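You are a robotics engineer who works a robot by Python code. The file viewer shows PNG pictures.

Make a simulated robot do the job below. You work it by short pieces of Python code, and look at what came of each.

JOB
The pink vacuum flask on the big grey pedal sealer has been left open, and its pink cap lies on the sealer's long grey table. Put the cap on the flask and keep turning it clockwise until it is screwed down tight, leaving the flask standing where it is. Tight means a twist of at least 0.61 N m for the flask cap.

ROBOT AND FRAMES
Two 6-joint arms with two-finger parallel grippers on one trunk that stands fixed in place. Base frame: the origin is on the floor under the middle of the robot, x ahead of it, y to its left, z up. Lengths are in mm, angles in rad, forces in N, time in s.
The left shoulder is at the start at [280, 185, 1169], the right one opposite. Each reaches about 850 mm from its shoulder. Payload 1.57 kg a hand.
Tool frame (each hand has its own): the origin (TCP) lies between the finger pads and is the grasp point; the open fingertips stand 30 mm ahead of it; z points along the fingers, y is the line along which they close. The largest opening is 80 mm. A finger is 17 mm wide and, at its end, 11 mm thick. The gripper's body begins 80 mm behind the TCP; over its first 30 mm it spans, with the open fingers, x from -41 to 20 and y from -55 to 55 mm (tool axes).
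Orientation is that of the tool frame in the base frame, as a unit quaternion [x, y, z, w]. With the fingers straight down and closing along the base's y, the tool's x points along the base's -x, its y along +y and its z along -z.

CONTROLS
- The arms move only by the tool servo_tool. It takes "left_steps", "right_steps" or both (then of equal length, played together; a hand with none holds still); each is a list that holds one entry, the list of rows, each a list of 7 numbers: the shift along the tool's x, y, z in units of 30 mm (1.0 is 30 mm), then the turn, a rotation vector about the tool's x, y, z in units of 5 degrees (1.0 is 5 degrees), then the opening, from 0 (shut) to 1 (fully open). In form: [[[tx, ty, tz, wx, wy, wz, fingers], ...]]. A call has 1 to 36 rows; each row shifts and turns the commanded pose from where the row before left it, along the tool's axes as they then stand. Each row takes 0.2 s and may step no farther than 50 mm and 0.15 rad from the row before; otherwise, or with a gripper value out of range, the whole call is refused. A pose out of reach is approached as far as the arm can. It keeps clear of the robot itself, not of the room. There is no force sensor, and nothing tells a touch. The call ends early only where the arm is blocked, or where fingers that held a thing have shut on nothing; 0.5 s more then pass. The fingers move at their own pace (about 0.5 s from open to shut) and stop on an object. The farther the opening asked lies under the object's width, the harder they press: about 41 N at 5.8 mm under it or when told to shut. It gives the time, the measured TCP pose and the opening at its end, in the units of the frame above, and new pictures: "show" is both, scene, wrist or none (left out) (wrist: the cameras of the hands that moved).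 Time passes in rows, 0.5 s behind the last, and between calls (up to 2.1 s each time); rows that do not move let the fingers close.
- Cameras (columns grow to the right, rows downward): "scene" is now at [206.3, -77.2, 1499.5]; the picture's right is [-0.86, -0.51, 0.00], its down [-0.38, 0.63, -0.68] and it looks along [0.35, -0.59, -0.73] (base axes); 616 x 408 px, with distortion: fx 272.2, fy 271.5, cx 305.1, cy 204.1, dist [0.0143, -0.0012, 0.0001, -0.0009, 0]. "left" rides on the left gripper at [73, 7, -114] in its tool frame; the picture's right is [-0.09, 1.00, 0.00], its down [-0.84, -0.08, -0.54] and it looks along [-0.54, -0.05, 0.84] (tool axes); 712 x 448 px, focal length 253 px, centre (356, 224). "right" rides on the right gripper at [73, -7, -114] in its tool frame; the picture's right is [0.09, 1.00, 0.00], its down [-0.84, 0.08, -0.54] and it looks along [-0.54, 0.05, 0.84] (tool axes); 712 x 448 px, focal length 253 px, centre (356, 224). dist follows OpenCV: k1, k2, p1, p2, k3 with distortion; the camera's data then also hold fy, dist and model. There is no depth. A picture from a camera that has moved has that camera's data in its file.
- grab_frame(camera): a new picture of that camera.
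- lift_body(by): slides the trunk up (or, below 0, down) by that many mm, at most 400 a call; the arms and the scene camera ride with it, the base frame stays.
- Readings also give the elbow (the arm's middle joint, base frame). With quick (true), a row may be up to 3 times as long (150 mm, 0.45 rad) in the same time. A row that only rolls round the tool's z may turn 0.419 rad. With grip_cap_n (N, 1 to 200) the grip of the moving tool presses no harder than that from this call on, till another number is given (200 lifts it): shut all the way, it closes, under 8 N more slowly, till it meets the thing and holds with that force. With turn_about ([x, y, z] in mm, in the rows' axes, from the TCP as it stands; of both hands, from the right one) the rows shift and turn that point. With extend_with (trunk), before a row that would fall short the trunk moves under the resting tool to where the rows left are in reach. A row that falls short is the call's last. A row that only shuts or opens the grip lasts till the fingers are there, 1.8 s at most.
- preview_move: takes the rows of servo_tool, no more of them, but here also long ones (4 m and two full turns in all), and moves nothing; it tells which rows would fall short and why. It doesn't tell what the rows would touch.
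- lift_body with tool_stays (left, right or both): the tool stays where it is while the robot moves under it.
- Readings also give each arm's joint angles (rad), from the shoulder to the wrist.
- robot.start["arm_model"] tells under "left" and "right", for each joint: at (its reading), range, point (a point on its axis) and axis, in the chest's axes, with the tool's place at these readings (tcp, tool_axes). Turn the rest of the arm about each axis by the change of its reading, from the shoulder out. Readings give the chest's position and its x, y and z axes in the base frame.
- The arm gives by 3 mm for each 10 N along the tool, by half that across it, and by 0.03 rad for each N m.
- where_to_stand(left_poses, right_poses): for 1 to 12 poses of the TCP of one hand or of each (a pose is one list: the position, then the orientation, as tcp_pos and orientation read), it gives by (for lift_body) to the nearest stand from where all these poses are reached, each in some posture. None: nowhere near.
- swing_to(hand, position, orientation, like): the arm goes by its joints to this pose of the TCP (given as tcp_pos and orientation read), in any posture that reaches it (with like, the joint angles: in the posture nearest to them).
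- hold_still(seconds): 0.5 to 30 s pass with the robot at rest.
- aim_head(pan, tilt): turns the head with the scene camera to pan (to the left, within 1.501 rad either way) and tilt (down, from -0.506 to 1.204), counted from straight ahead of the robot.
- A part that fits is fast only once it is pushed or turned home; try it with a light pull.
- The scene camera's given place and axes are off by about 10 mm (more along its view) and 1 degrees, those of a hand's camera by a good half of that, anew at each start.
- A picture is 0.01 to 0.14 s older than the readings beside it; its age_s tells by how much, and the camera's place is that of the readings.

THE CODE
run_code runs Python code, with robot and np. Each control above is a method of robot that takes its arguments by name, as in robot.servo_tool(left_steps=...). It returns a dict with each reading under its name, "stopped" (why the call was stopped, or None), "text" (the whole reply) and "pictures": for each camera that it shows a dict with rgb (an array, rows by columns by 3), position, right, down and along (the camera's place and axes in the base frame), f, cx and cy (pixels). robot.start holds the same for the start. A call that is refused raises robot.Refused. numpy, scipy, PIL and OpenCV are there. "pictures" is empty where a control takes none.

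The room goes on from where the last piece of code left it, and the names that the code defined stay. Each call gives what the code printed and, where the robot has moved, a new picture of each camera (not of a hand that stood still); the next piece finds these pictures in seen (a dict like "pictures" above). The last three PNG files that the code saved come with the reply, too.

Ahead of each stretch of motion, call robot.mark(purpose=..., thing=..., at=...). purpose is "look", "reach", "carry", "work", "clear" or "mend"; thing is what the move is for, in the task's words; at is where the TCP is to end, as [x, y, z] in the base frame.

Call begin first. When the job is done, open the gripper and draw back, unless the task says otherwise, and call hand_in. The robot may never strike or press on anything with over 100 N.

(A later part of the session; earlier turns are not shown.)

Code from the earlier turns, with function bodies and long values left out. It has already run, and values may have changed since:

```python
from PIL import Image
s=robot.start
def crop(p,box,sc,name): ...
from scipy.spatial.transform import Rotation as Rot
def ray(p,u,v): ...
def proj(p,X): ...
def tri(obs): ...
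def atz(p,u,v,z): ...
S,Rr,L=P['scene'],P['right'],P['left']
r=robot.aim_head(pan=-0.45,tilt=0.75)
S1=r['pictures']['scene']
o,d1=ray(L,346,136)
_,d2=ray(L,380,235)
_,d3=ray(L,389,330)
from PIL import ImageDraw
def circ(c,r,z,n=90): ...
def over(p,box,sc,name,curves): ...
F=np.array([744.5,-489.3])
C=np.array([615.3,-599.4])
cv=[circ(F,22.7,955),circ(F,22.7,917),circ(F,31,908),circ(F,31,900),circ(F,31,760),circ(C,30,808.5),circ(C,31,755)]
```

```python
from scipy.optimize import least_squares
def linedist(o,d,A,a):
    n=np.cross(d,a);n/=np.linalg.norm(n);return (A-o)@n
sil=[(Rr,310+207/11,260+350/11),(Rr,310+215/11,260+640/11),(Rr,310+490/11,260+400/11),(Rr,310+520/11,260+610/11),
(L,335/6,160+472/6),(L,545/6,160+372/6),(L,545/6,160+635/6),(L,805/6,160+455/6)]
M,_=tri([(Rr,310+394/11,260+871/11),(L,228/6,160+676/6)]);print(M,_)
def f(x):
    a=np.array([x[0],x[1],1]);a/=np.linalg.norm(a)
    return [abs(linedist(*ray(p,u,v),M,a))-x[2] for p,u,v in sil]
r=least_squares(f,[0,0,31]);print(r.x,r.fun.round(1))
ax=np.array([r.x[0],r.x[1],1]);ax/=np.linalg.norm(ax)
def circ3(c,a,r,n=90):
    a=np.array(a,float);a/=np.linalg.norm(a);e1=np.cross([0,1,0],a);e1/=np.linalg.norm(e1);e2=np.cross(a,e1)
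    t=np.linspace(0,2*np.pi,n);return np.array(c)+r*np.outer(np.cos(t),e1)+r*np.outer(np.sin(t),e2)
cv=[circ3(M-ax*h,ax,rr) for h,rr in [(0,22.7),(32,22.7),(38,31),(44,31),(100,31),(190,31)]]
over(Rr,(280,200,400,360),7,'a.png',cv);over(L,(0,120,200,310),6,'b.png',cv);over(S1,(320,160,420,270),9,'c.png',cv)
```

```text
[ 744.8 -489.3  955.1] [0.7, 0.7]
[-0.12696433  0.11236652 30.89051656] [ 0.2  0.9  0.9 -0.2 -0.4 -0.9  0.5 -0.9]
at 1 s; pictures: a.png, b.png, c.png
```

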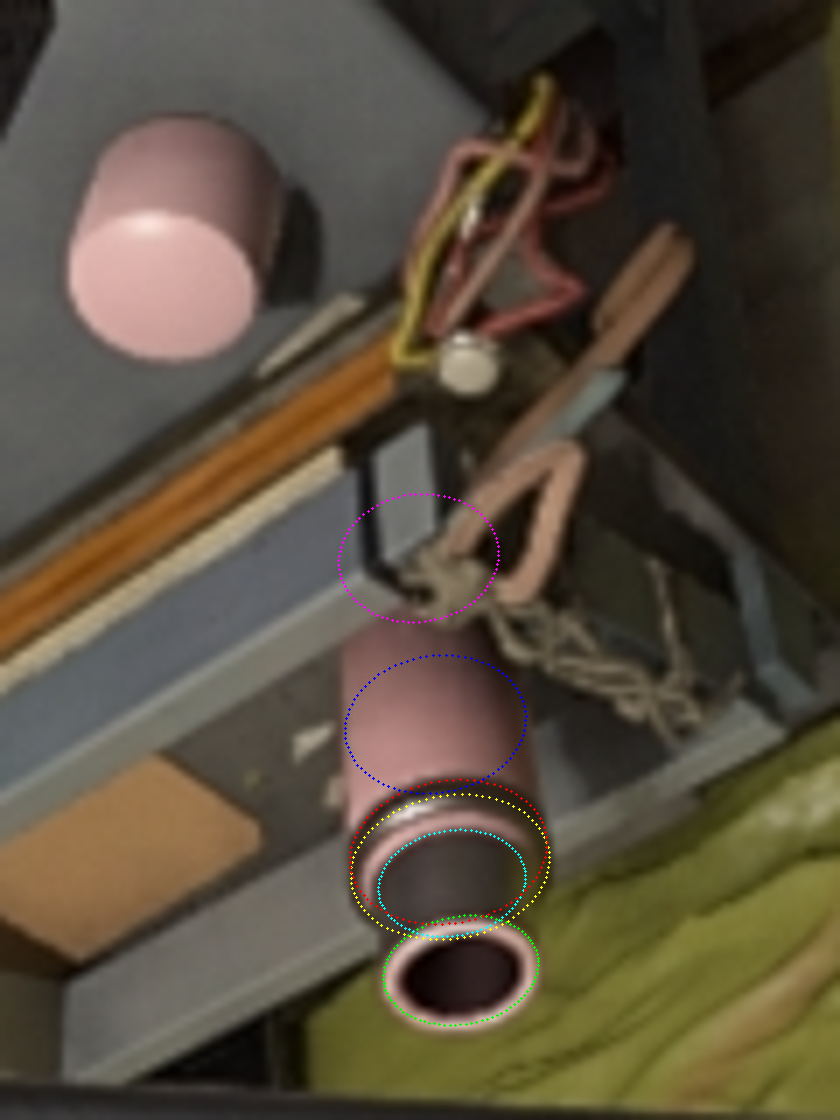

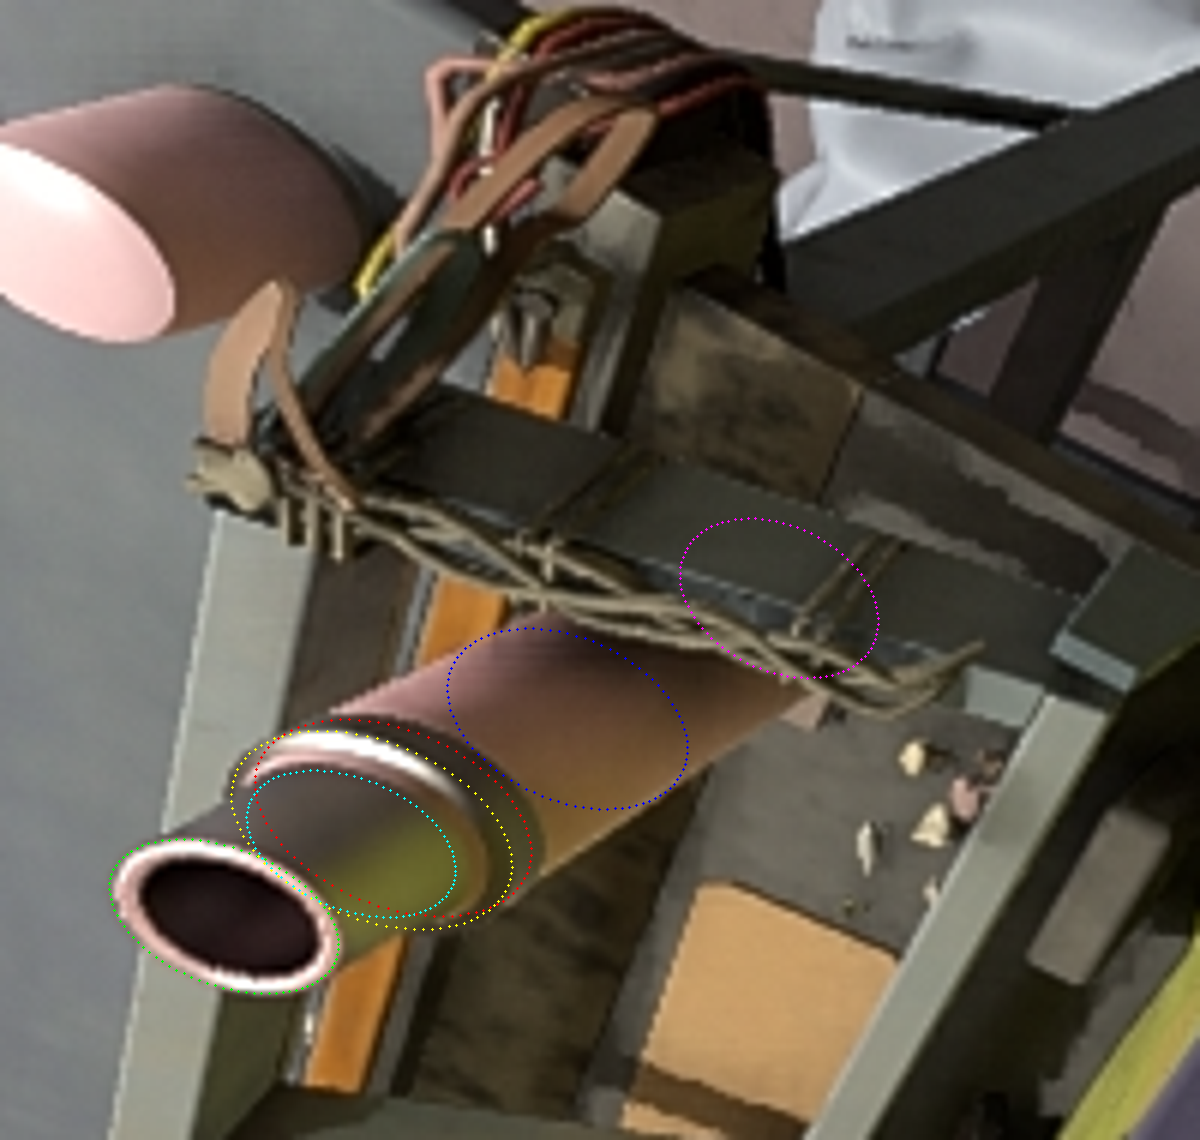

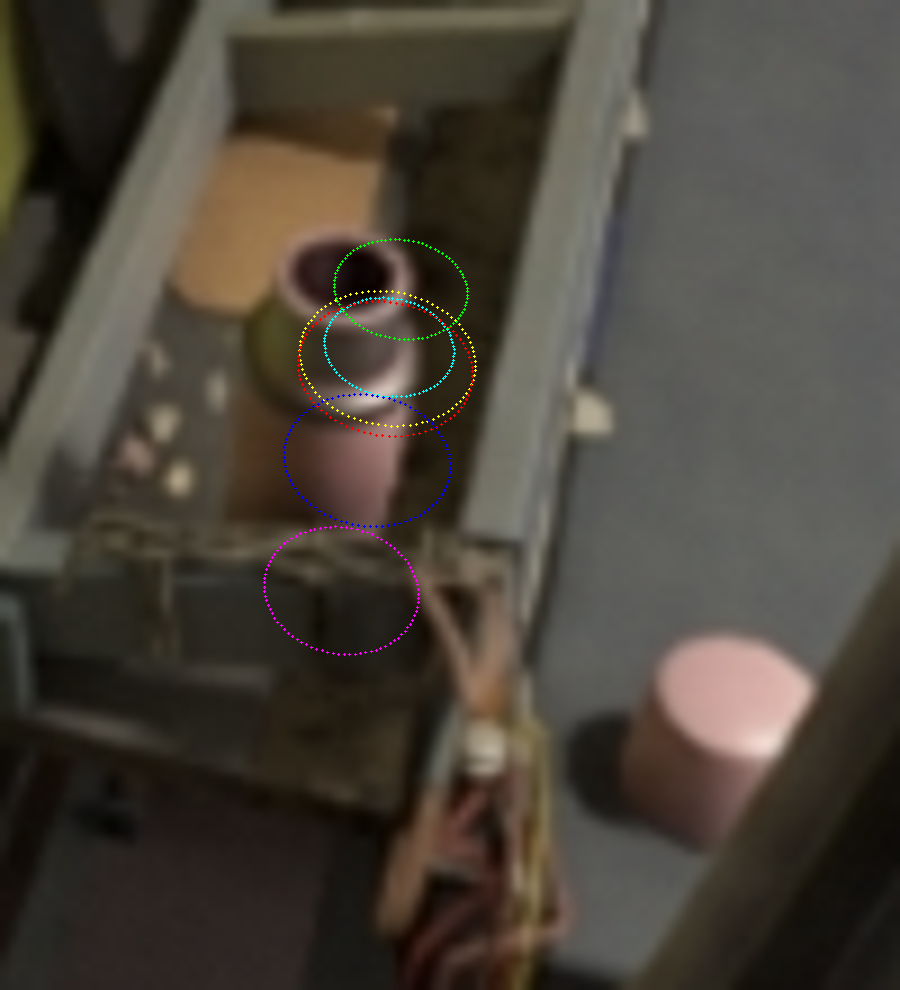

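```python
R1=robot.grab_frame(camera='right')['pictures']['right'];L1=robot.grab_frame(camera='left')['pictures']['left']
print(R1['position'],L1['position'])
over(R1,(280,200,400,360),7,'a.png',cv);over(L1,(0,120,200,310),6,'b.png',cv)
def unit(v): v=np.array(v,float);return v/np.linalg.norm(v)
def frame(z,xhint):
    z=unit(z);x=unit(np.array(xhint,float)-z*(z@np.array(xhint,float)));return Rot.from_matrix(np.stack([x,np.cross(z,x),z],1))
AM=s['arm_model']
def fk(hand,q,chest,allp=False):
    m=AM[hand];T=np.eye(4);pts=[]
    for i in range(7):
        a=np.array(m['axis'][i]);p=np.array(m['point'][i])
        pts.append(T[:3,:3]@p+T[:3,3]+chest)
        if np.linalg.norm(a)<.5: continue
        Rm=Rot.from_rotvec(unit(a)*(q[i]-m['at'][i])).as_matrix()
        Ti=np.eye(4);Ti[:3,:3]=Rm;Ti[:3,3]=p-Rm@p;T=T@Ti
    pos=T[:3,:3]@np.array(m['tcp'])+T[:3,3]+chest
    Rt=Rot.from_matrix(T[:3,:3]@np.array(m['tool_axes']).T)
    return (pos,Rt,np.array(pts)) if allp else (pos,Rt)
idx=[0,1,3,4,5,6]
def ik(hand,pos,Rt,chest,q0):
    rg=np.array(AM[hand]['range'])[idx]
    def full(x):
        q=np.zeros(7);q[idx]=x;return q
    def f(x):
        p,R_=fk(hand,full(x),chest);return np.r_[p-pos,200*(R_*Rt.inv()).as_rotvec()]
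    r=least_squares(f,np.clip(np.array(q0)[idx],rg[:,0]+1e-4,rg[:,1]-1e-4),bounds=(rg[:,0],rg[:,1]))
    return full(r.x),np.linalg.norm(r.fun)
qL=np.array(s['left_joint angles']);qR=np.array(s['right_joint angles'])
for cz in (1050,1000,960,920):
  ch=np.array([280.7,0,cz])
  for pitch in (10,15,20,25):
    G=M-ax*68
    h=unit([G[0]-280,G[1]-185,0]);z=h*np.cos(np.radians(pitch))-np.array([0,0,1])*np.sin(np.radians(pitch))
    for sg in (1,-1):
        Rt=frame(z,sg*ax)
        q,e=ik('left',G-z*10,Rt,ch,[-.97,1.2,0,.6,0,-.3,0 if sg<0 else 2.9])
        print(cz,pitch,sg,q.round(2),round(e,1))
  q,e=ik('right',M+ax*60,frame(-ax,[-1,0,0]),ch,qR);print('  R',q.round(2),round(e,1))
```

```text
[ 266.6 -513.9 1263.7] [ 527.8   -2.6 1224.9]
1050 10 1 [-0.98  1.47  0.    0.64  0.1  -0.36  3.  ] 5.1
1050 10 -1 [-0.96  1.47  0.    0.65  0.   -0.37 -0.04] 0.0
1050 15 1 [-0.97  1.44  0.    0.63  0.1  -0.24  3.  ] 3.2
1050 15 -1 [-0.96  1.44  0.    0.64  0.   -0.24 -0.05] 0.0
1050 20 1 [-0.97  1.43  0.    0.58  0.1  -0.09  3.  ] 1.1
1050 20 -1 [-0.96  1.43  0.    0.58  0.01 -0.09 -0.05] 0.0
1050 25 1 [-0.96  1.45  0.    0.47  0.09  0.09  3.  ] 1.3
1050 25 -1 [-0.96  1.46  0.    0.46 -0.01  0.09 -0.04] 0.0
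  R [ 0.57  0.62  0.    1.27 -0.03  1.08 -0.56] 0.0
1000 10 1 [-0.98  1.34  0.    0.75  0.1  -0.34  3.  ] 4.7
1000 10 -1 [-0.96  1.33  0.    0.76  0.   -0.35 -0.04] 0.0
1000 15 1 [-0.97  1.32  0.    0.72  0.1  -0.2   3.  ] 2.8
1000 15 -1 [-0.96  1.31  0.    0.73  0.   -0.21 -0.05] 0.0
1000 20 1 [-0.97  1.31  0.    0.66  0.09 -0.05  3.  ] 0.6
1000 20 -1 [-0.96  1.31  0.    0.66  0.01 -0.05 -0.06] 0.0
1000 25 1 [-0.96  1.34  0.    0.54  0.09  0.13  3.  ] 1.9
1000 25 -1 [-0.96  1.34  0.    0.53 -0.01  0.13 -0.04] 0.0
  R [ 0.57  0.6   0.    1.14 -0.03  1.23 -0.57] 0.0
960 10 1 [-0.97  1.25  0.    0.79  0.1  -0.3   3.  ] 4.1
960 10 -1 [-0.96  1.25  0.    0.8   0.   -0.3  -0.04] 0.0
960 15 1 [-0.97  1.24  0.    0.75  0.1  -0.15  3.  ] 2.0
960 15 -1 [-0.96  1.24  0.    0.75  0.01 -0.16 -0.05] 0.0
960 20 1 [-0.96  1.24  0.    0.67  0.09  0.01  3.  ] 0.2
960 20 -1 [-0.96  1.24  0.    0.67 -0.1   0.01  0.05] 0.0
960 25 1 [-0.96  1.28  0.    0.54  0.09  0.19  3.  ] 2.8
960 25 -1 [-0.96  1.28  0.    0.52 -0.    0.2  -0.04] 0.0
  R [ 0.57  0.6   0.    1.   -0.03  1.37 -0.57] 0.0
920 10 1 [-0.97  1.18  0.    0.8   0.1  -0.23  3.  ] 3.2
920 10 -1 [-0.96  1.18  0.    0.81  0.   -0.24 -0.05] 0.0
920 15 1 [-0.97  1.17  0.    0.74  0.1  -0.08  3.  ] 1.0
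920 15 -1 [-0.96  1.17  0.    0.75  0.01 -0.09 -0.05] 0.0
920 20 1 [-0.96  1.19  0.    0.65  0.09  0.08  3.  ] 1.3
920 20 -1 [-0.96  1.19  0.    0.64 -0.01  0.09 -0.04] 0.0
920 25 1 [-0.96  1.24  0.    0.48  0.09  0.29  3.  ] 4.0
920 25 -1 [-0.96  1.25  0.    0.45 -0.    0.31 -0.05] 0.0
  R [ 0.57  0.64  0.    0.81 -0.03  1.53 -0.58] 0.0
at 1 s; pictures: a.png, b.png
```

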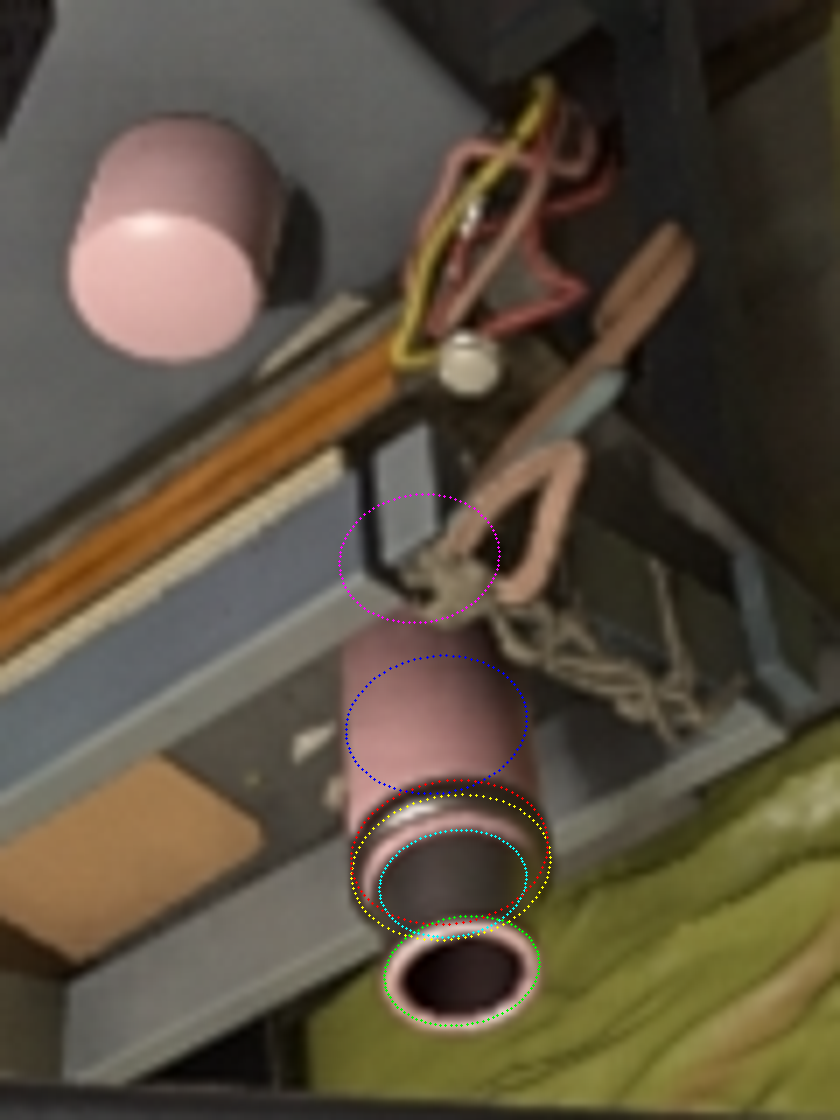

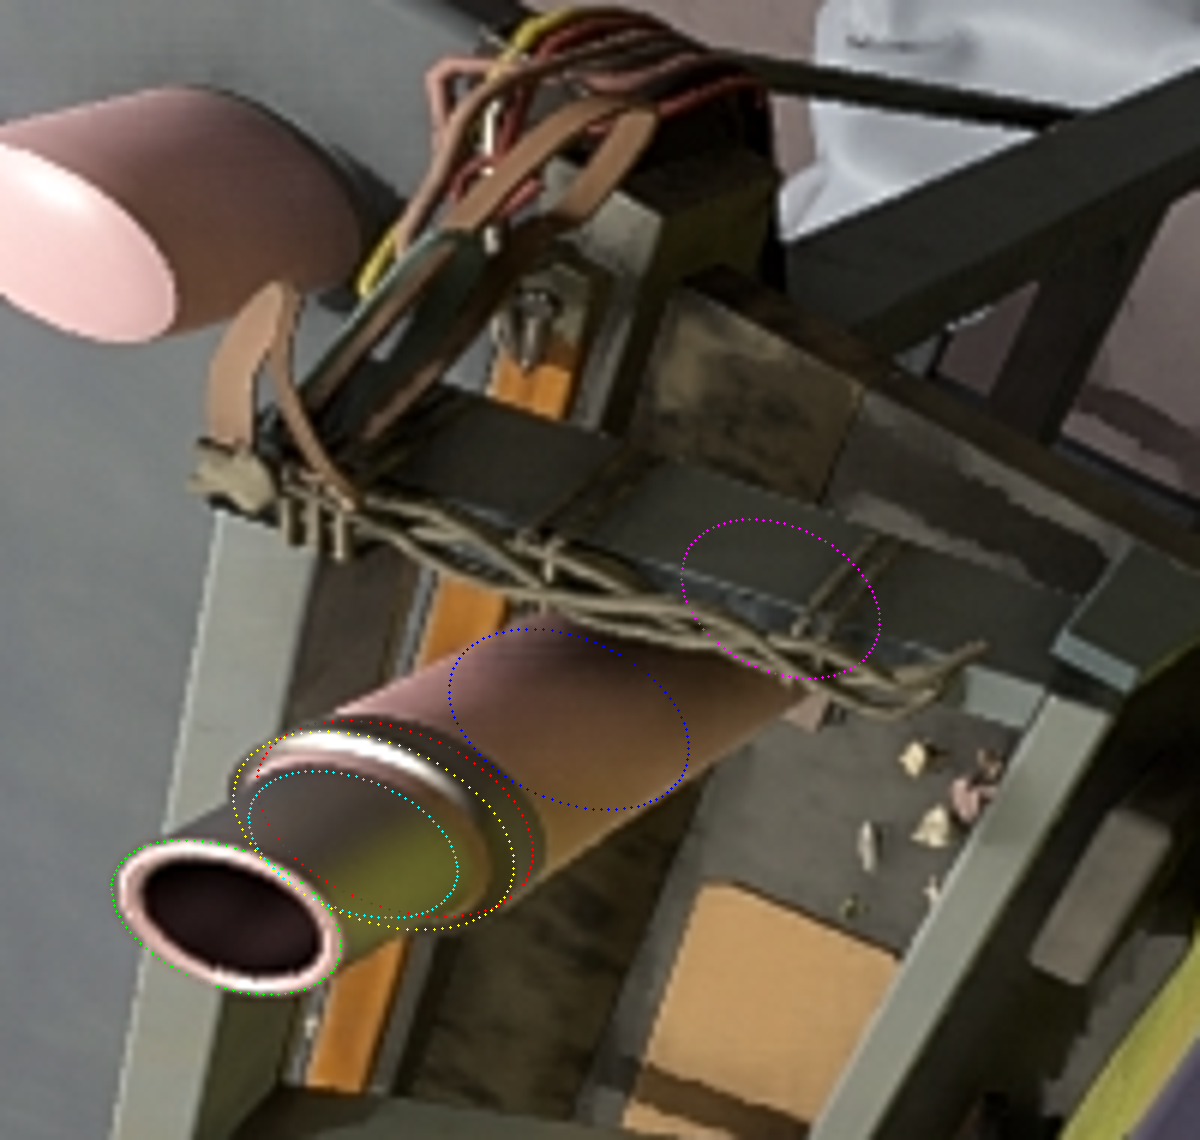

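```python
st=dict(s)
def upd(r):
    global st
    for k,v in r.items():
        if k!='pictures': st[k]=v
    return r
def pose(h): return np.array(st[h+'_tcp_pos'],float),Rot.from_quat(st[h+'_orientation'])
def rows(p0,R0,path,g):
    out=[]
    for i,(p,R_) in enumerate(path):
        gi=g[i] if hasattr(g,'__len__') else g
        out.append([*map(float,R0.inv().apply(p-p0)/30),*map(float,np.degrees((R0.inv()*R_).as_rotvec())/5),float(gi)]);p0,R0=p,R_
    return out
def ss(t): t=np.clip(t,0,1);return t*t*(3-2*t)
def line(p0,R0,p1,R1,n):
    rv=(R0.inv()*R1).as_rotvec()
    return [(p0+(p1-p0)*ss(i/n),R0*Rot.from_rotvec(rv*ss(i/n))) for i in range(1,n+1)]
def lim(rw): a=np.array(rw);return round(np.linalg.norm(a[:,:3],axis=1).max()*30,1),round(np.radians(np.linalg.norm(a[:,3:6],axis=1).max()*5),3)
def hd(deg): return np.array([np.cos(np.radians(deg)),np.sin(np.radians(deg)),0])
Z=np.array([0,0,1.])
ch0=np.array(s['chest position'])
G=M-ax*62;h=unit([G[0]-280.7,G[1]-185,0]);zl=h*np.cos(np.radians(10))-Z*np.sin(np.radians(10))
RL=frame(zl,-ax)
pL1=G-zl*115+Z*130
q1,e=ik('left',pL1,RL,ch0,[-.97,1.2,0,.9,0,-.3,0]);print(pL1,q1.round(2),e)
N=22
pl0,Rl0=pose('left');pf,Rf=fk('left',qL,ch0)
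pathL=[]
for i in range(1,N+1):
    t=i/N;a=ss(t/0.55);b=ss((t-0.12)/0.88)
    q=qL+(q1-qL)*np.array([a,b,0,b,b,b,a]);p,R_=fk('left',q,ch0)
    pathL.append((p+(pl0-pf)*(1-a),R_))
print([tuple(p.round().astype(int).tolist()) for p,_ in pathL])
rowsL=rows(pl0,Rl0,pathL,1)
pr0,Rr0=pose('right');RC=frame(-Z,hd(225));pR1=np.array([615.3,-599.4,1035])
rowsR=rows(pr0,Rr0,line(pr0,Rr0,pR1,RC,N),1)
print(lim(rowsL),lim(rowsR))
print(robot.preview_move(left_steps=[rowsL],right_steps=[rowsR])['text'])
```

```text
[ 688.07023649 -403.07114202 1043.94190836] [-0.96  1.04  0.    1.51 -0.   -0.8  -0.04] 4.123236184637347e-13
[(599, -12, 1110), (594, -19, 1110), (588, -30, 1110), (584, -47, 1107), (582, -70, 1103), (583, -98, 1097), (585, -131, 1089), (588, -167, 1081), (591, -203, 1073), (596, -239, 1066), (604, -272, 1059), (617, -300, 1054), (633, -323, 1050), (647, -343, 1047), (658, -360, 1045), (668, -374, 1044), (675, -385, 1044), (681, -392, 1043), (684, -398, 1044), (687, -401, 1044), (688, -403, 1044), (688, -403, 1044)]
(np.float64(37.8), np.float64(0.142)) (np.float64(21.2), np.float64(0.053))
every row is in reach
at 1 s; pictures: scene
```

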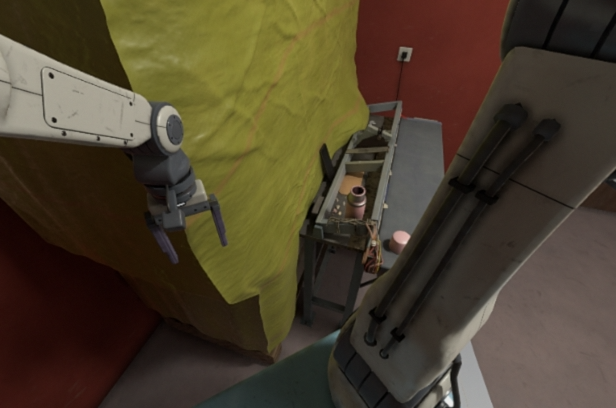

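```python
views=[]
def keep(r,tag):
    for n,p in r['pictures'].items():
        d=dict(p);d['tag']=tag;d['cam']=n
        if n!='scene': d['tcp']=pose(n)
        views.append(d)
keep(s,'start')
robot.mark(purpose="reach",thing="the pink cap (right hand) and the flask (left hand)",at=[615,-599,1035])
r=upd(robot.servo_tool(left_steps=[rowsL],right_steps=[rowsR],show='both'));print(r['text']);keep(r,'m1')
P2=r['pictures']
```

```text
time_s: 6.2
left_tcp_pos: [689.6, -402.9, 1046.1]
left_orientation: [0.37, 0.67, -0.285, 0.577]
left_gripper_width: 80.2
left_joint angles: [-0.962, 1.04, 0.0, 1.504, -0.005, -0.801, -0.044]
left_elbow: [450.4, -59.2, 1303.0]
right_tcp_pos: [613.9, -599.4, 1034.1]
right_orientation: [-0.381, 0.924, 0.002, -0.001]
right_gripper_width: 80.0
right_joint angles: [0.894, 0.806, 0.0, 1.278, 0.0, 1.061, -1.674]
right_elbow: [443.9, -388.6, 1372.1]
left joints allow a turn about the tool's z of: [2.967, -2.967]
right joints allow a turn about the tool's z of: [4.538, -1.222]
trunk travel left (down, up): [-764.0, 226.0]
chest position: [280.7, -0.2, 1168.6]
chest axes: [[1.0, 0.0, -0.0001], [0.0, 1.0, 0.0001], [0.0001, -0.0001, 1.0]]
head pan, tilt: [-0.452, 0.75]
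at 6 s; pictures: scene, right, left
```

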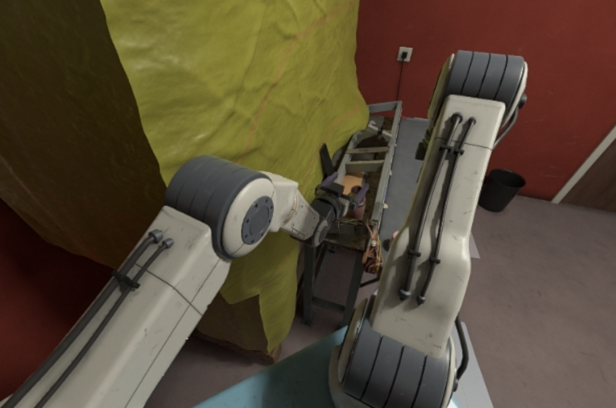

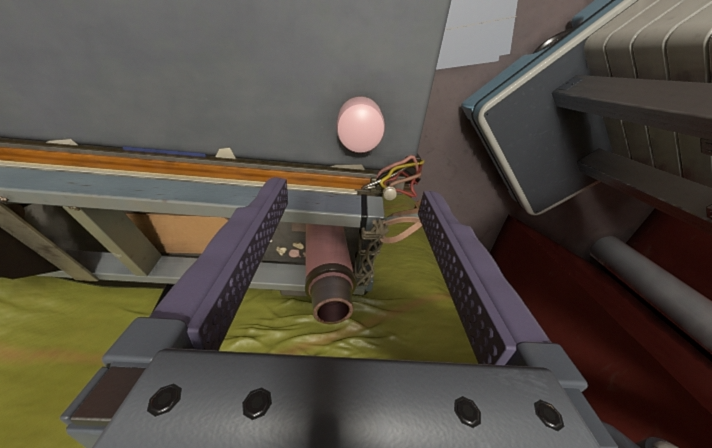

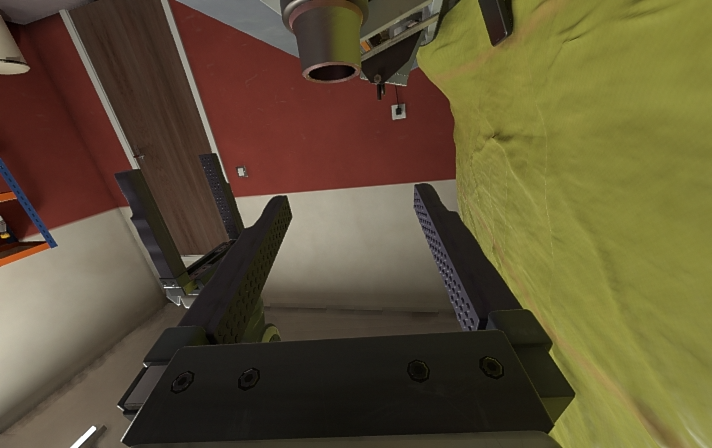

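```python
R2,L2=P2['right'],P2['left']
cv=[circ3(M-ax*h_,ax,rr) for h_,rr in [(0,22.7),(36,22.7),(40,31),(46,31),(100,31),(190,31)]]+[circ(C,30,808.5),circ(C,31,755)]
over(R2,(280,200,430,340),7,'a.png',cv);over(L2,(260,0,400,100),8,'b.png',cv);over(R2,(320,85,400,165),11,'c.png',cv)
```

```text
at 6 s; pictures: a.png, b.png, c.png
```

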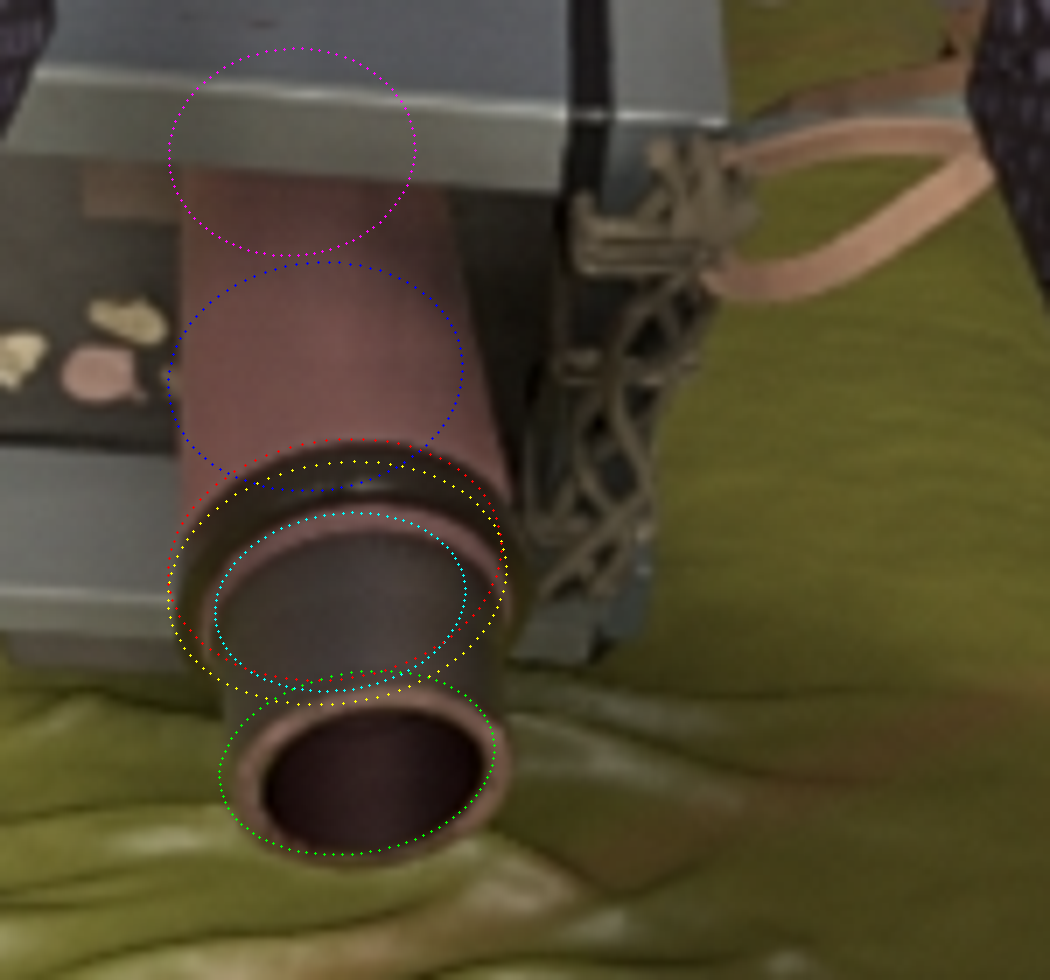

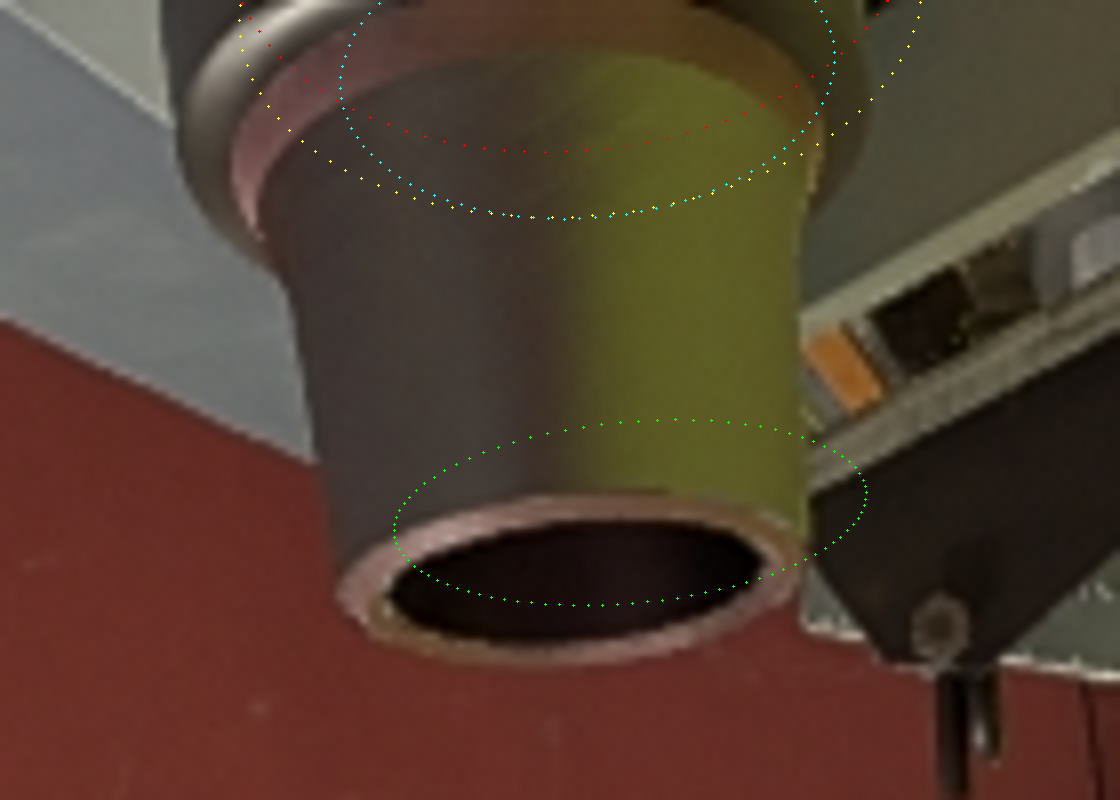

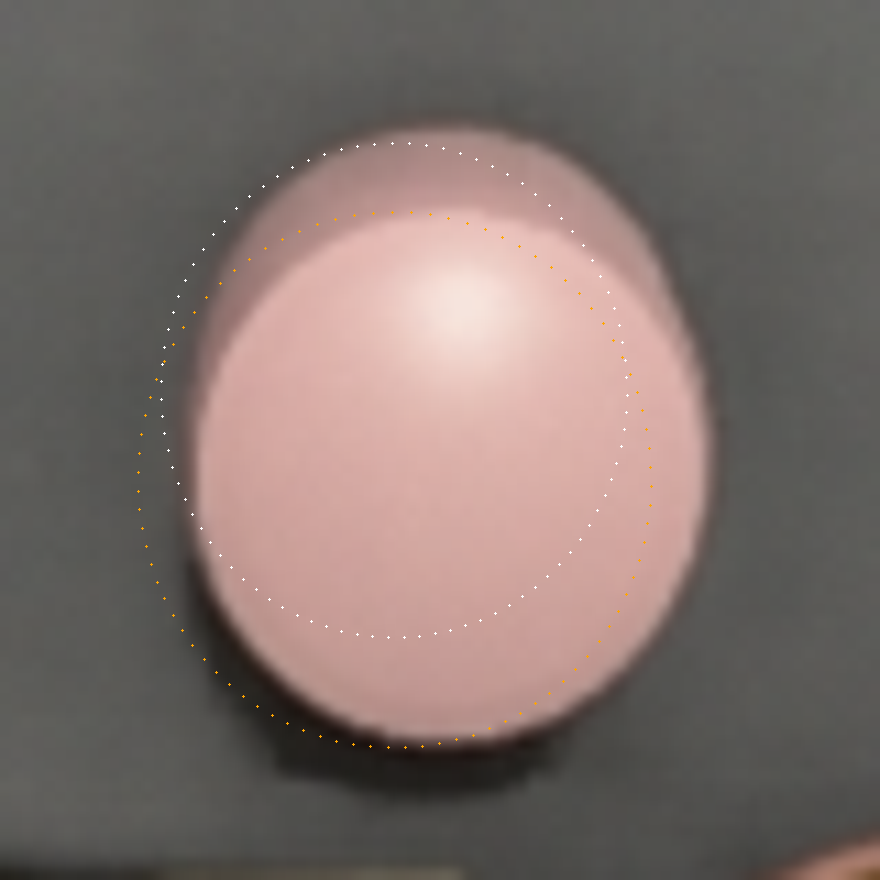

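```python
robot.mark(purpose="reach",thing="the pink cap (right hand) and the flask (left hand)",at=[614,-599,904])
r=upd(robot.lift_body(by=-130));print(r['text'])
P3={}
for c in ('left','right','scene'):
    r=robot.grab_frame(camera=c);P3[c]=r['pictures'][c]
    if c=='left': print(r['text'])
    upd(r);keep(r,'m2')
```

```text
time_s: 8.4
left_tcp_pos: [688.0, -403.5, 916.0]
left_orientation: [0.371, 0.669, -0.286, 0.577]
left_gripper_width: 80.2
left_joint angles: [-0.962, 1.042, 0.0, 1.501, -0.003, -0.801, -0.045]
left_elbow: [455.1, -63.1, 1175.0]
right_tcp_pos: [614.3, -600.4, 903.6]
right_orientation: [-0.381, 0.925, 0.001, 0.0]
right_gripper_width: 80.0
right_joint angles: [0.894, 0.806, 0.0, 1.278, 0.0, 1.059, -1.674]
right_elbow: [444.0, -387.8, 1239.1]
trunk travel left (down, up): [-634.0, 356.0]
chest position: [279.3, 0.3, 1039.4]
chest axes: [[1.0, 0.0, -0.0001], [0.0, 1.0, 0.0001], [0.0001, -0.0001, 1.0]]
head pan, tilt: [-0.452, 0.75]
taken
at 8 s; pictures: scene, right, left
```

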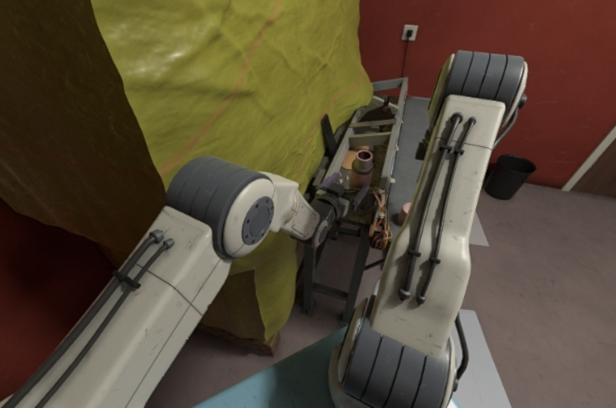

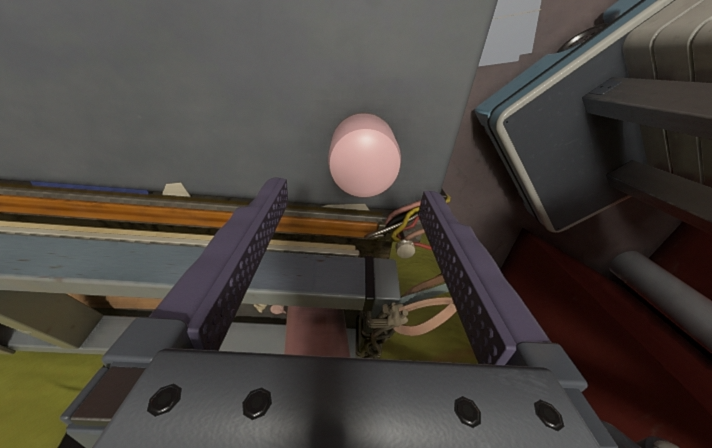

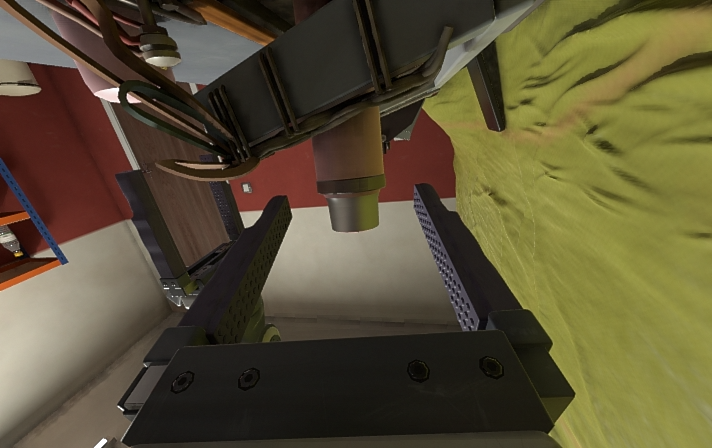

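```python
R3,L3=P3['right'],P3['left']
def cropg(p,box,sc,name,g=0.7):
    a=(255*(np.asarray(p['rgb'])/255.)**g).astype(np.uint8)
    im=Image.fromarray(a).crop(box);im.resize((im.width*sc,im.height*sc),Image.BICUBIC).save(name)
cropg(R2,(130,160,590,440),3,'a.png');cropg(L2,(130,160,590,440),3,'b.png',.6);cropg(L3,(290,80,410,250),6,'c.png')
for v in views:
    if v['cam']!='scene':
        p,R_=v['tcp'];print(v['cam'],v['tag'],R_.inv().apply(v['position']-p).round(1),R_.inv().apply(v['along']).round(4),R_.inv().apply(v['right']).round(4))
for n,pp in (('right',R3),('left',L3)):
    p,R_=pose(n);print(n,proj(pp,p+R_.apply([[8.5,-40,30],[-8.5,-40,30],[8.5,40,30],[-8.5,40,30]])).round(1))
```

```text
right start [  72.8   -6.8 -114.6] [-0.5389  0.0497  0.8409] [9.240e-02 9.958e-01 3.000e-04]
left start [  72.8    6.6 -115. ] [-0.5411 -0.052   0.8394] [-0.0907  0.9959  0.0033]
right m1 [  73.1   -7.5 -114. ] [-0.5391  0.0468  0.8409] [0.0916 0.9957 0.0034]
left m1 [  73.6    6.3 -113.9] [-0.5399 -0.0514  0.8402] [-9.350e-02  9.955e-01  7.000e-04]
left m2 [  74.     6.9 -113.3] [-0.5397 -0.0473  0.8405] [-0.0923  0.9957 -0.0033]
right m2 [  70.9   -5.7 -115.4] [-0.5385  0.0486  0.8413] [9.120e-02 9.958e-01 9.000e-04]
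right [[290.9 176.4]
 [292.1 201.1]
 [420.  187.5]
 [414.1 211. ]]
left [[290.2 193.4]
 [296.2 216.6]
 [419.3 182.2]
 [418.2 206.6]]
at 8 s; pictures: a.png, b.png, c.png
```

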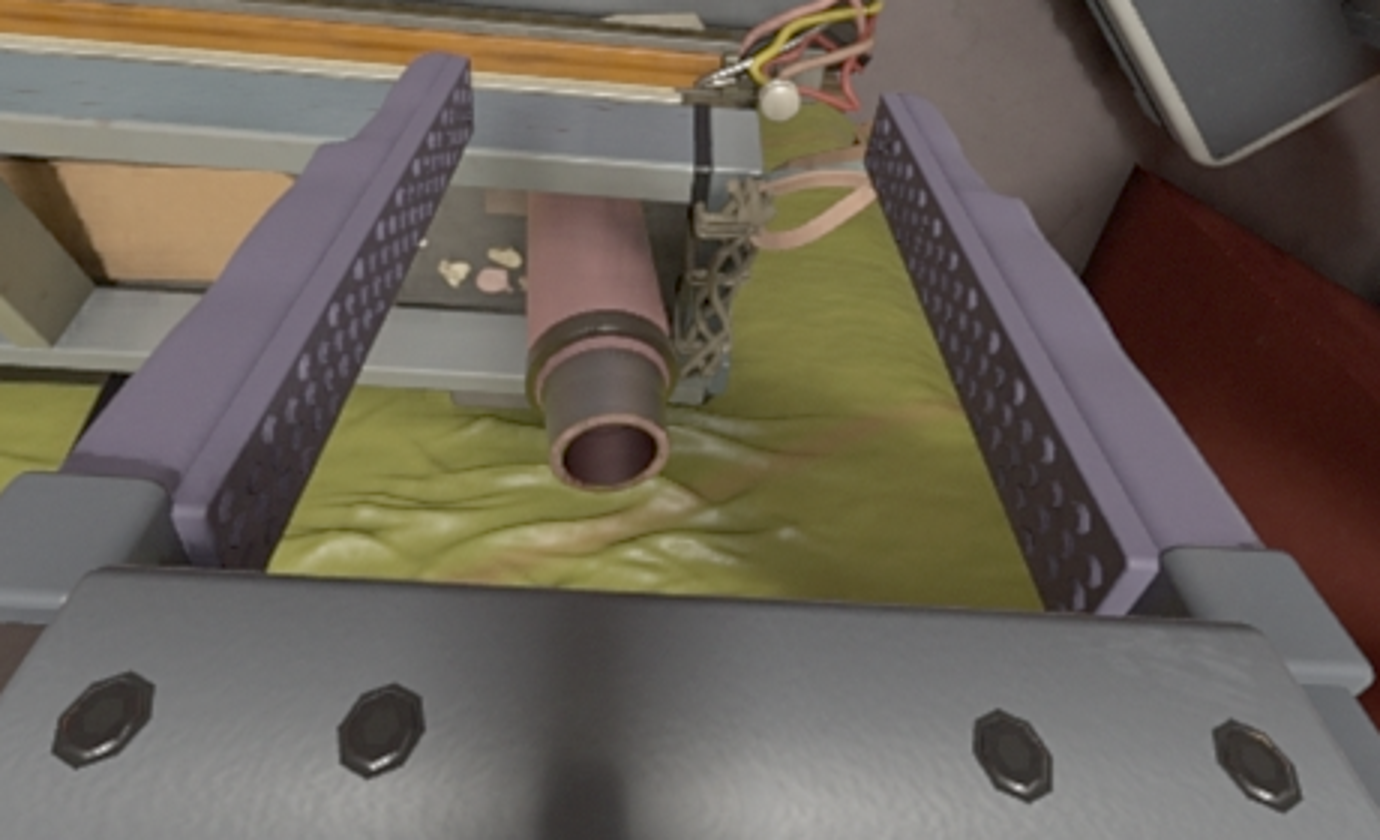

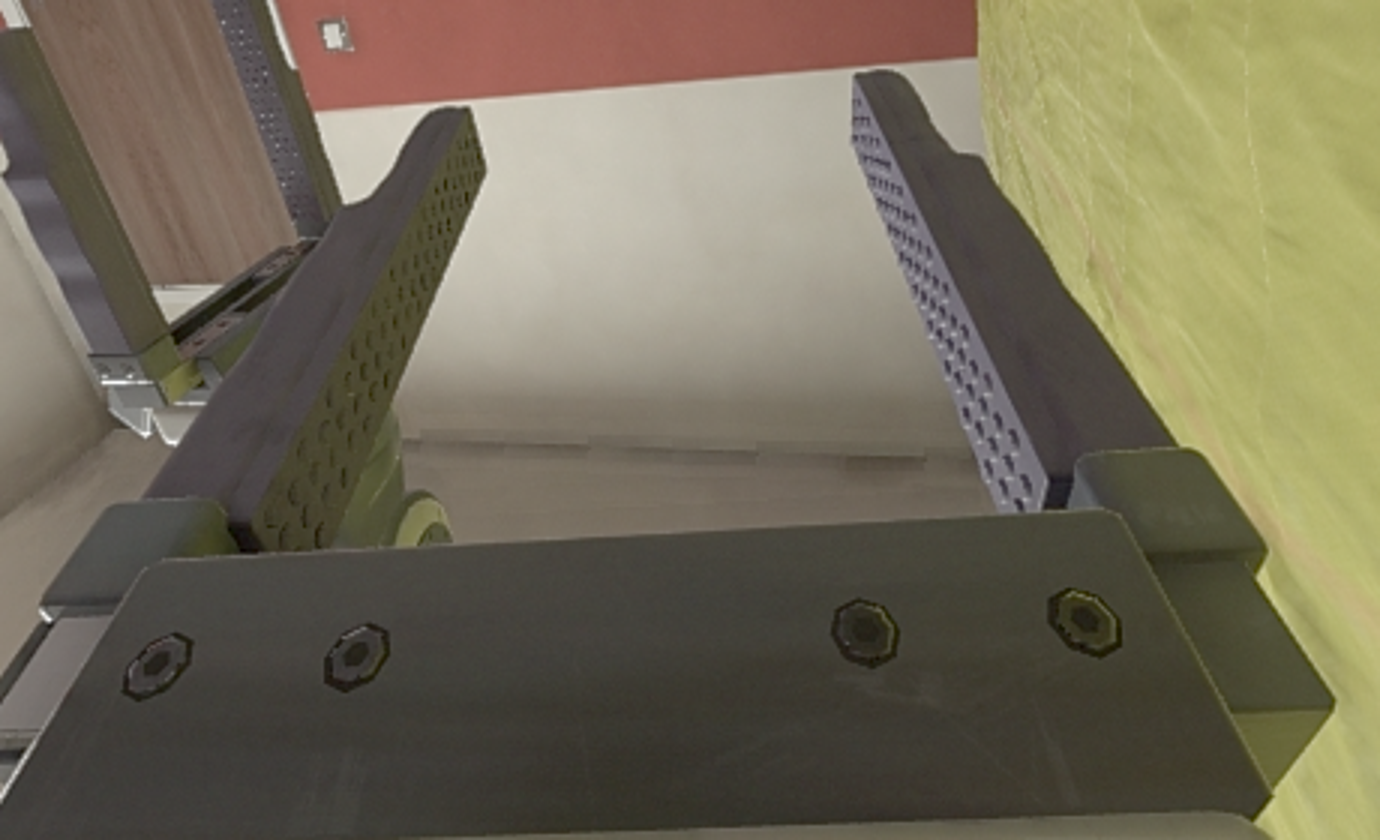

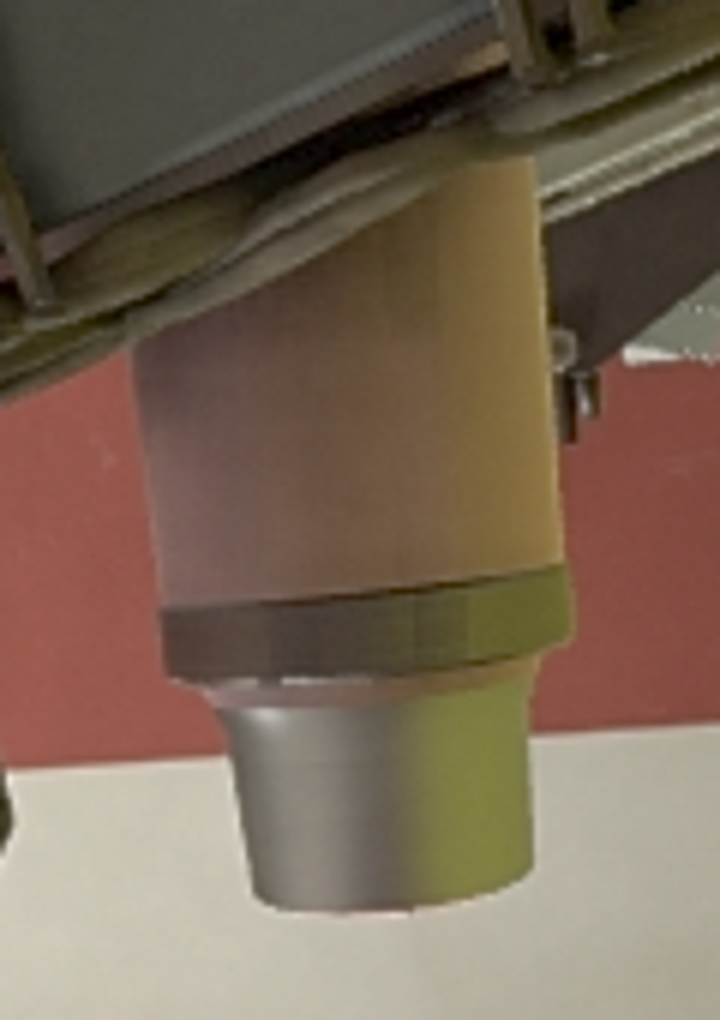

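```python
print(R2['position']-R3['position'],L2['position']-L3['position'])
from scipy.ndimage import map_coordinates, gaussian_filter
def camR(p): return Rot.from_matrix(np.stack([p['right'],p['down'],p['along']],1))
MN={}
for n in ('left','right'):
    vs=[v for v in views if v['cam']==n]
    sg=1 if n=='left' else -1
    MN[n]=(np.array([73,6.7*sg,-114.3]),Rot.concatenate([v['tcp'][1].inv()*camR(v) for v in vs]).mean())
def tcp_from_cam(p,n):
    Rt=camR(p)*MN[n][1].inv();return np.array(p['position'])-Rt.apply(MN[n][0]),Rt
def mk(pos,Rc,p):
    m=Rc.as_matrix();return dict(position=pos,right=m[:,0],down=m[:,1],along=m[:,2],f=p['f'],cx=p['cx'],cy=p['cy'],rgb=p['rgb'])
def corr(p,c):
    Rc=camR(p);return mk(np.array(p['position'])+Rc.apply(c[:3]),Rc*Rot.from_rotvec(np.radians(c[3:6])),p)
def toolcam(n,c,p): return corr(mk(MN[n][0],MN[n][1],p),c)
gf={'right':np.array([(469,59),(882,95),(473,130),(864,163),(207,513),(1128,563),(103,719),(1257,766),(381,730),(1013,755)])/3+[130,160],
    'left':np.array([(469,107),(854,74),(487,170),(851,140),(249,525),(1047,478),(158,666),(1085,622),(357,657),(866,632)])/3+[130,160]}
par=dict(cl=np.zeros(6),cr=np.zeros(6),M=M.copy(),a=ax[:2]/ax[2],rm=[22.7],ri=[18.],rb=[31.],band=[46,32.],C=np.array([615,-596,810.]),rc=[30.],cb=[54,31.],g=[8.3,30,8.5,-70,20,-88,35,20,-88,19])
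def pack(d): return np.concatenate([np.ravel(v) for v in d.values()]).astype(float)
def unpack(x,d):
    o={};i=0
    for k,v in d.items(): n=np.size(v);o[k]=x[i:i+n];i+=n
    return o
def cdist(cam,c,a,r_,pts):
    q=proj(cam,circ3(c,a,r_,181));A=q[:-1];B=q[1:];d=B-A
    t=np.clip(((pts[:,None]-A)*d).sum(2)/(d*d).sum(1),0,1);e=pts[:,None]-(A+t[...,None]*d)
    k=(e*e).sum(2).argmin(1);e=e[np.arange(len(pts)),k];dd=d[k]
    return np.sign(e[:,0]*dd[:,1]-e[:,1]*dd[:,0])*np.linalg.norm(e,axis=1)
def sdist(cam,c,a,r_,pts):
    o=cam['position'];D=np.linalg.norm(c-o)
    return np.array([(abs(linedist(*ray(cam,u,v),c,a))-r_)*cam['f']/D for u,v in pts])
def feat(q,name):
    a=unit([*q['a'],1])
    if name=='mo': return 'c',q['M'],a,q['rm'][0]
    if name=='mi': return 'c',q['M'],a,q['ri'][0]
    if name=='band': return 'c',q['M']-a*q['band'][0],a,q['band'][1]
    if name=='body': return 's',q['M']-a*80,a,q['rb'][0]
    if name=='ct': return 'c',q['C'],Z,q['rc'][0]
    if name=='cb': return 'c',q['C']-Z*q['cb'][0],Z,q['cb'][1]
def px(o,sc,l): return np.array(l,float)/sc+o
obs=[(Rr,'right','mo',px((310,260),11,[(272,880),(517,862),(400,783),(385,962)])),
(Rr,'right','body',px((310,260),11,[(207,350),(215,640),(490,400),(510,560)])),
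(L,'left','mo',px((0,160),6,[(113,650),(343,703),(195,598),(262,755)])),
(L,'left','body',px((0,160),6,[(335,472),(545,372),(545,635),(805,455)])),
(R2,'right','mo',px((280,200),7,[(235,790),(511,762),(390,685),(350,868)])),
(R2,'right','mi',px((280,200),7,[(262,790),(486,768),(385,708),(355,853)])),
(R2,'right','body',px((280,200),7,[(184,180),(177,500),(445,190),(510,480)])),
(R2,'right','band',px((280,200),7,[(350,441),(240,472),(460,470)])),
(L2,'left','mo',px((260,0),8,[(335,595),(807,560),(620,493),(530,665)])),
(L2,'left','mi',px((260,0),8,[(385,597),(766,563),(610,518),(530,642)])),
(L3,'left','mo',px((290,80),6,[(262,897),(340,912),(420,908),(500,888)])),
(L3,'left','body',px((290,80),6,[(133,355),(160,600),(535,170),(563,560)])),
(L3,'left','band',px((290,80),6,[(200,608),(370,591),(530,569)])),
(Rr,'right','ct',px((280,200),7,[(68,278),(257,293),(152,211),(172,361)])),
(R2,'right','ct',px((320,85),11,[(197,470),(710,465),(455,207),(445,742)])),
(R2,'right','cb',px((320,85),11,[(440,123),(280,185),(600,190)])),
(R3,'right','ct',np.array([(329.5,161),(400.5,161),(365,127.5),(364,197)])),
(R3,'right','cb',np.array([(364,113.5)])),
(L,'left','ct',px((0,120),6,[(10,143),(175,295),(120,342),(100,185)])),
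(L,'left','cb',px((0,120),6,[(180,85),(290,130)])),
]
def resid(x,verbose=False):
    q=unpack(x,par);c={'left':q['cl'],'right':q['cr']};out=[]
    for p,n,name,pts in obs:
        k,cc,a,r_=feat(q,name);e=(cdist if k=='c' else sdist)(corr(p,c[n]),cc,a,r_,pts)
        if verbose: print(n,name,len(e),np.sqrt((e**2).mean()).round(2))
        out.append(e/0.4*min(1,np.sqrt(8/len(e))))
    g=q['g']
    for n in c:
        w=40.05
        X=np.array([[g[0],-w,g[1]],[g[0],w,g[1]],[-g[0],-w,g[1]],[-g[0],w,g[1]],[g[2],-w,g[3]],[g[2],w,g[3]],[g[4],-g[6],g[5]],[g[4],g[6],g[5]],[g[4],-g[9],g[5]],[g[4],g[9],g[5]]])
        e=(proj(toolcam(n,c[n],L),X)-gf[n]).ravel();out.append(e/0.5)
        if verbose: print(n,'grip',e.round(1))
        out.append(c[n]/np.array([4,4,5,.5,.5,.5]))
    out.append([(g[0]-8.5)/.5,(g[1]-30)/.7,(g[2]-8.5)/1.,g[7]-20,g[8]+88,(q['band'][1]-q['rb'][0]-.7)/.5,(q['cb'][1]-q['rc'][0]-1)/2])
    return np.concatenate(out)
sol=least_squares(resid,pack(par),loss='soft_l1');par=unpack(sol.x,par);resid(sol.x,True)
sd=unpack(np.sqrt(np.diag(np.linalg.inv(sol.jac.T@sol.jac))),par)
for k in par: print(k,par[k].round(3),sd[k].round(3))
```

```text
[ -0.4  -2.  129.2] [  0.4   0.6 130.7]
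right mo 4 0.42
right body 4 0.22
left mo 4 0.42
left body 4 0.43
right mo 4 0.37
right mi 4 0.4
right body 4 0.33
right band 3 0.77
left mo 4 0.57
left mi 4 0.53
left mo 4 0.41
left body 4 0.49
left band 3 0.81
right ct 4 0.35
right ct 4 0.35
right cb 3 0.81
right ct 4 0.49
right cb 1 1.6
left ct 4 0.55
left cb 2 0.17
left grip [ 0.6 -0.  -0.1 -0.3  0.3  0.   0.2 -0.1  1.  -0.8 -0.5 -0.7 -0.   0.3
  0.   0.  -0.2  0.1 -0.4  0.2]
right grip [ 0.3  0.3 -0.3  0.   0.3  0.5 -0.3 -0.  -0.2  0.8  0.5  0.4  0.1  0.1
  0.  -0.8 -0.2  0.  -0.  -0.2]
cl [ 3.786  0.08  -3.951  0.125 -0.237  0.17 ] [0.157 0.557 0.461 0.13  0.057 0.065]
cr [ 0.048  0.542  6.625 -0.192  0.298  0.037] [0.141 0.538 0.489 0.092 0.065 0.084]
M [ 740.355 -487.209  957.955] [0.262 0.46  0.425]
a [-0.113  0.106] [0.003 0.004]
rm [22.594] [0.204]
ri [18.179] [0.272]
rb [30.8] [0.203]
band [44.845 31.718] [0.414 0.513]
C [ 609.664 -592.416  817.865] [0.361 0.385 0.706]
rc [28.636] [0.214]
cb [51.927 30.721] [1.321 0.643]
g [  7.813  26.654   8.319 -70.324  18.894 -89.54   33.427  20.    -88.
  18.342] [0.137 0.784 0.357 0.589 0.719 0.677 0.398 1.    1.    0.226]
at 8 s; pictures: none, as the robot has not moved
```

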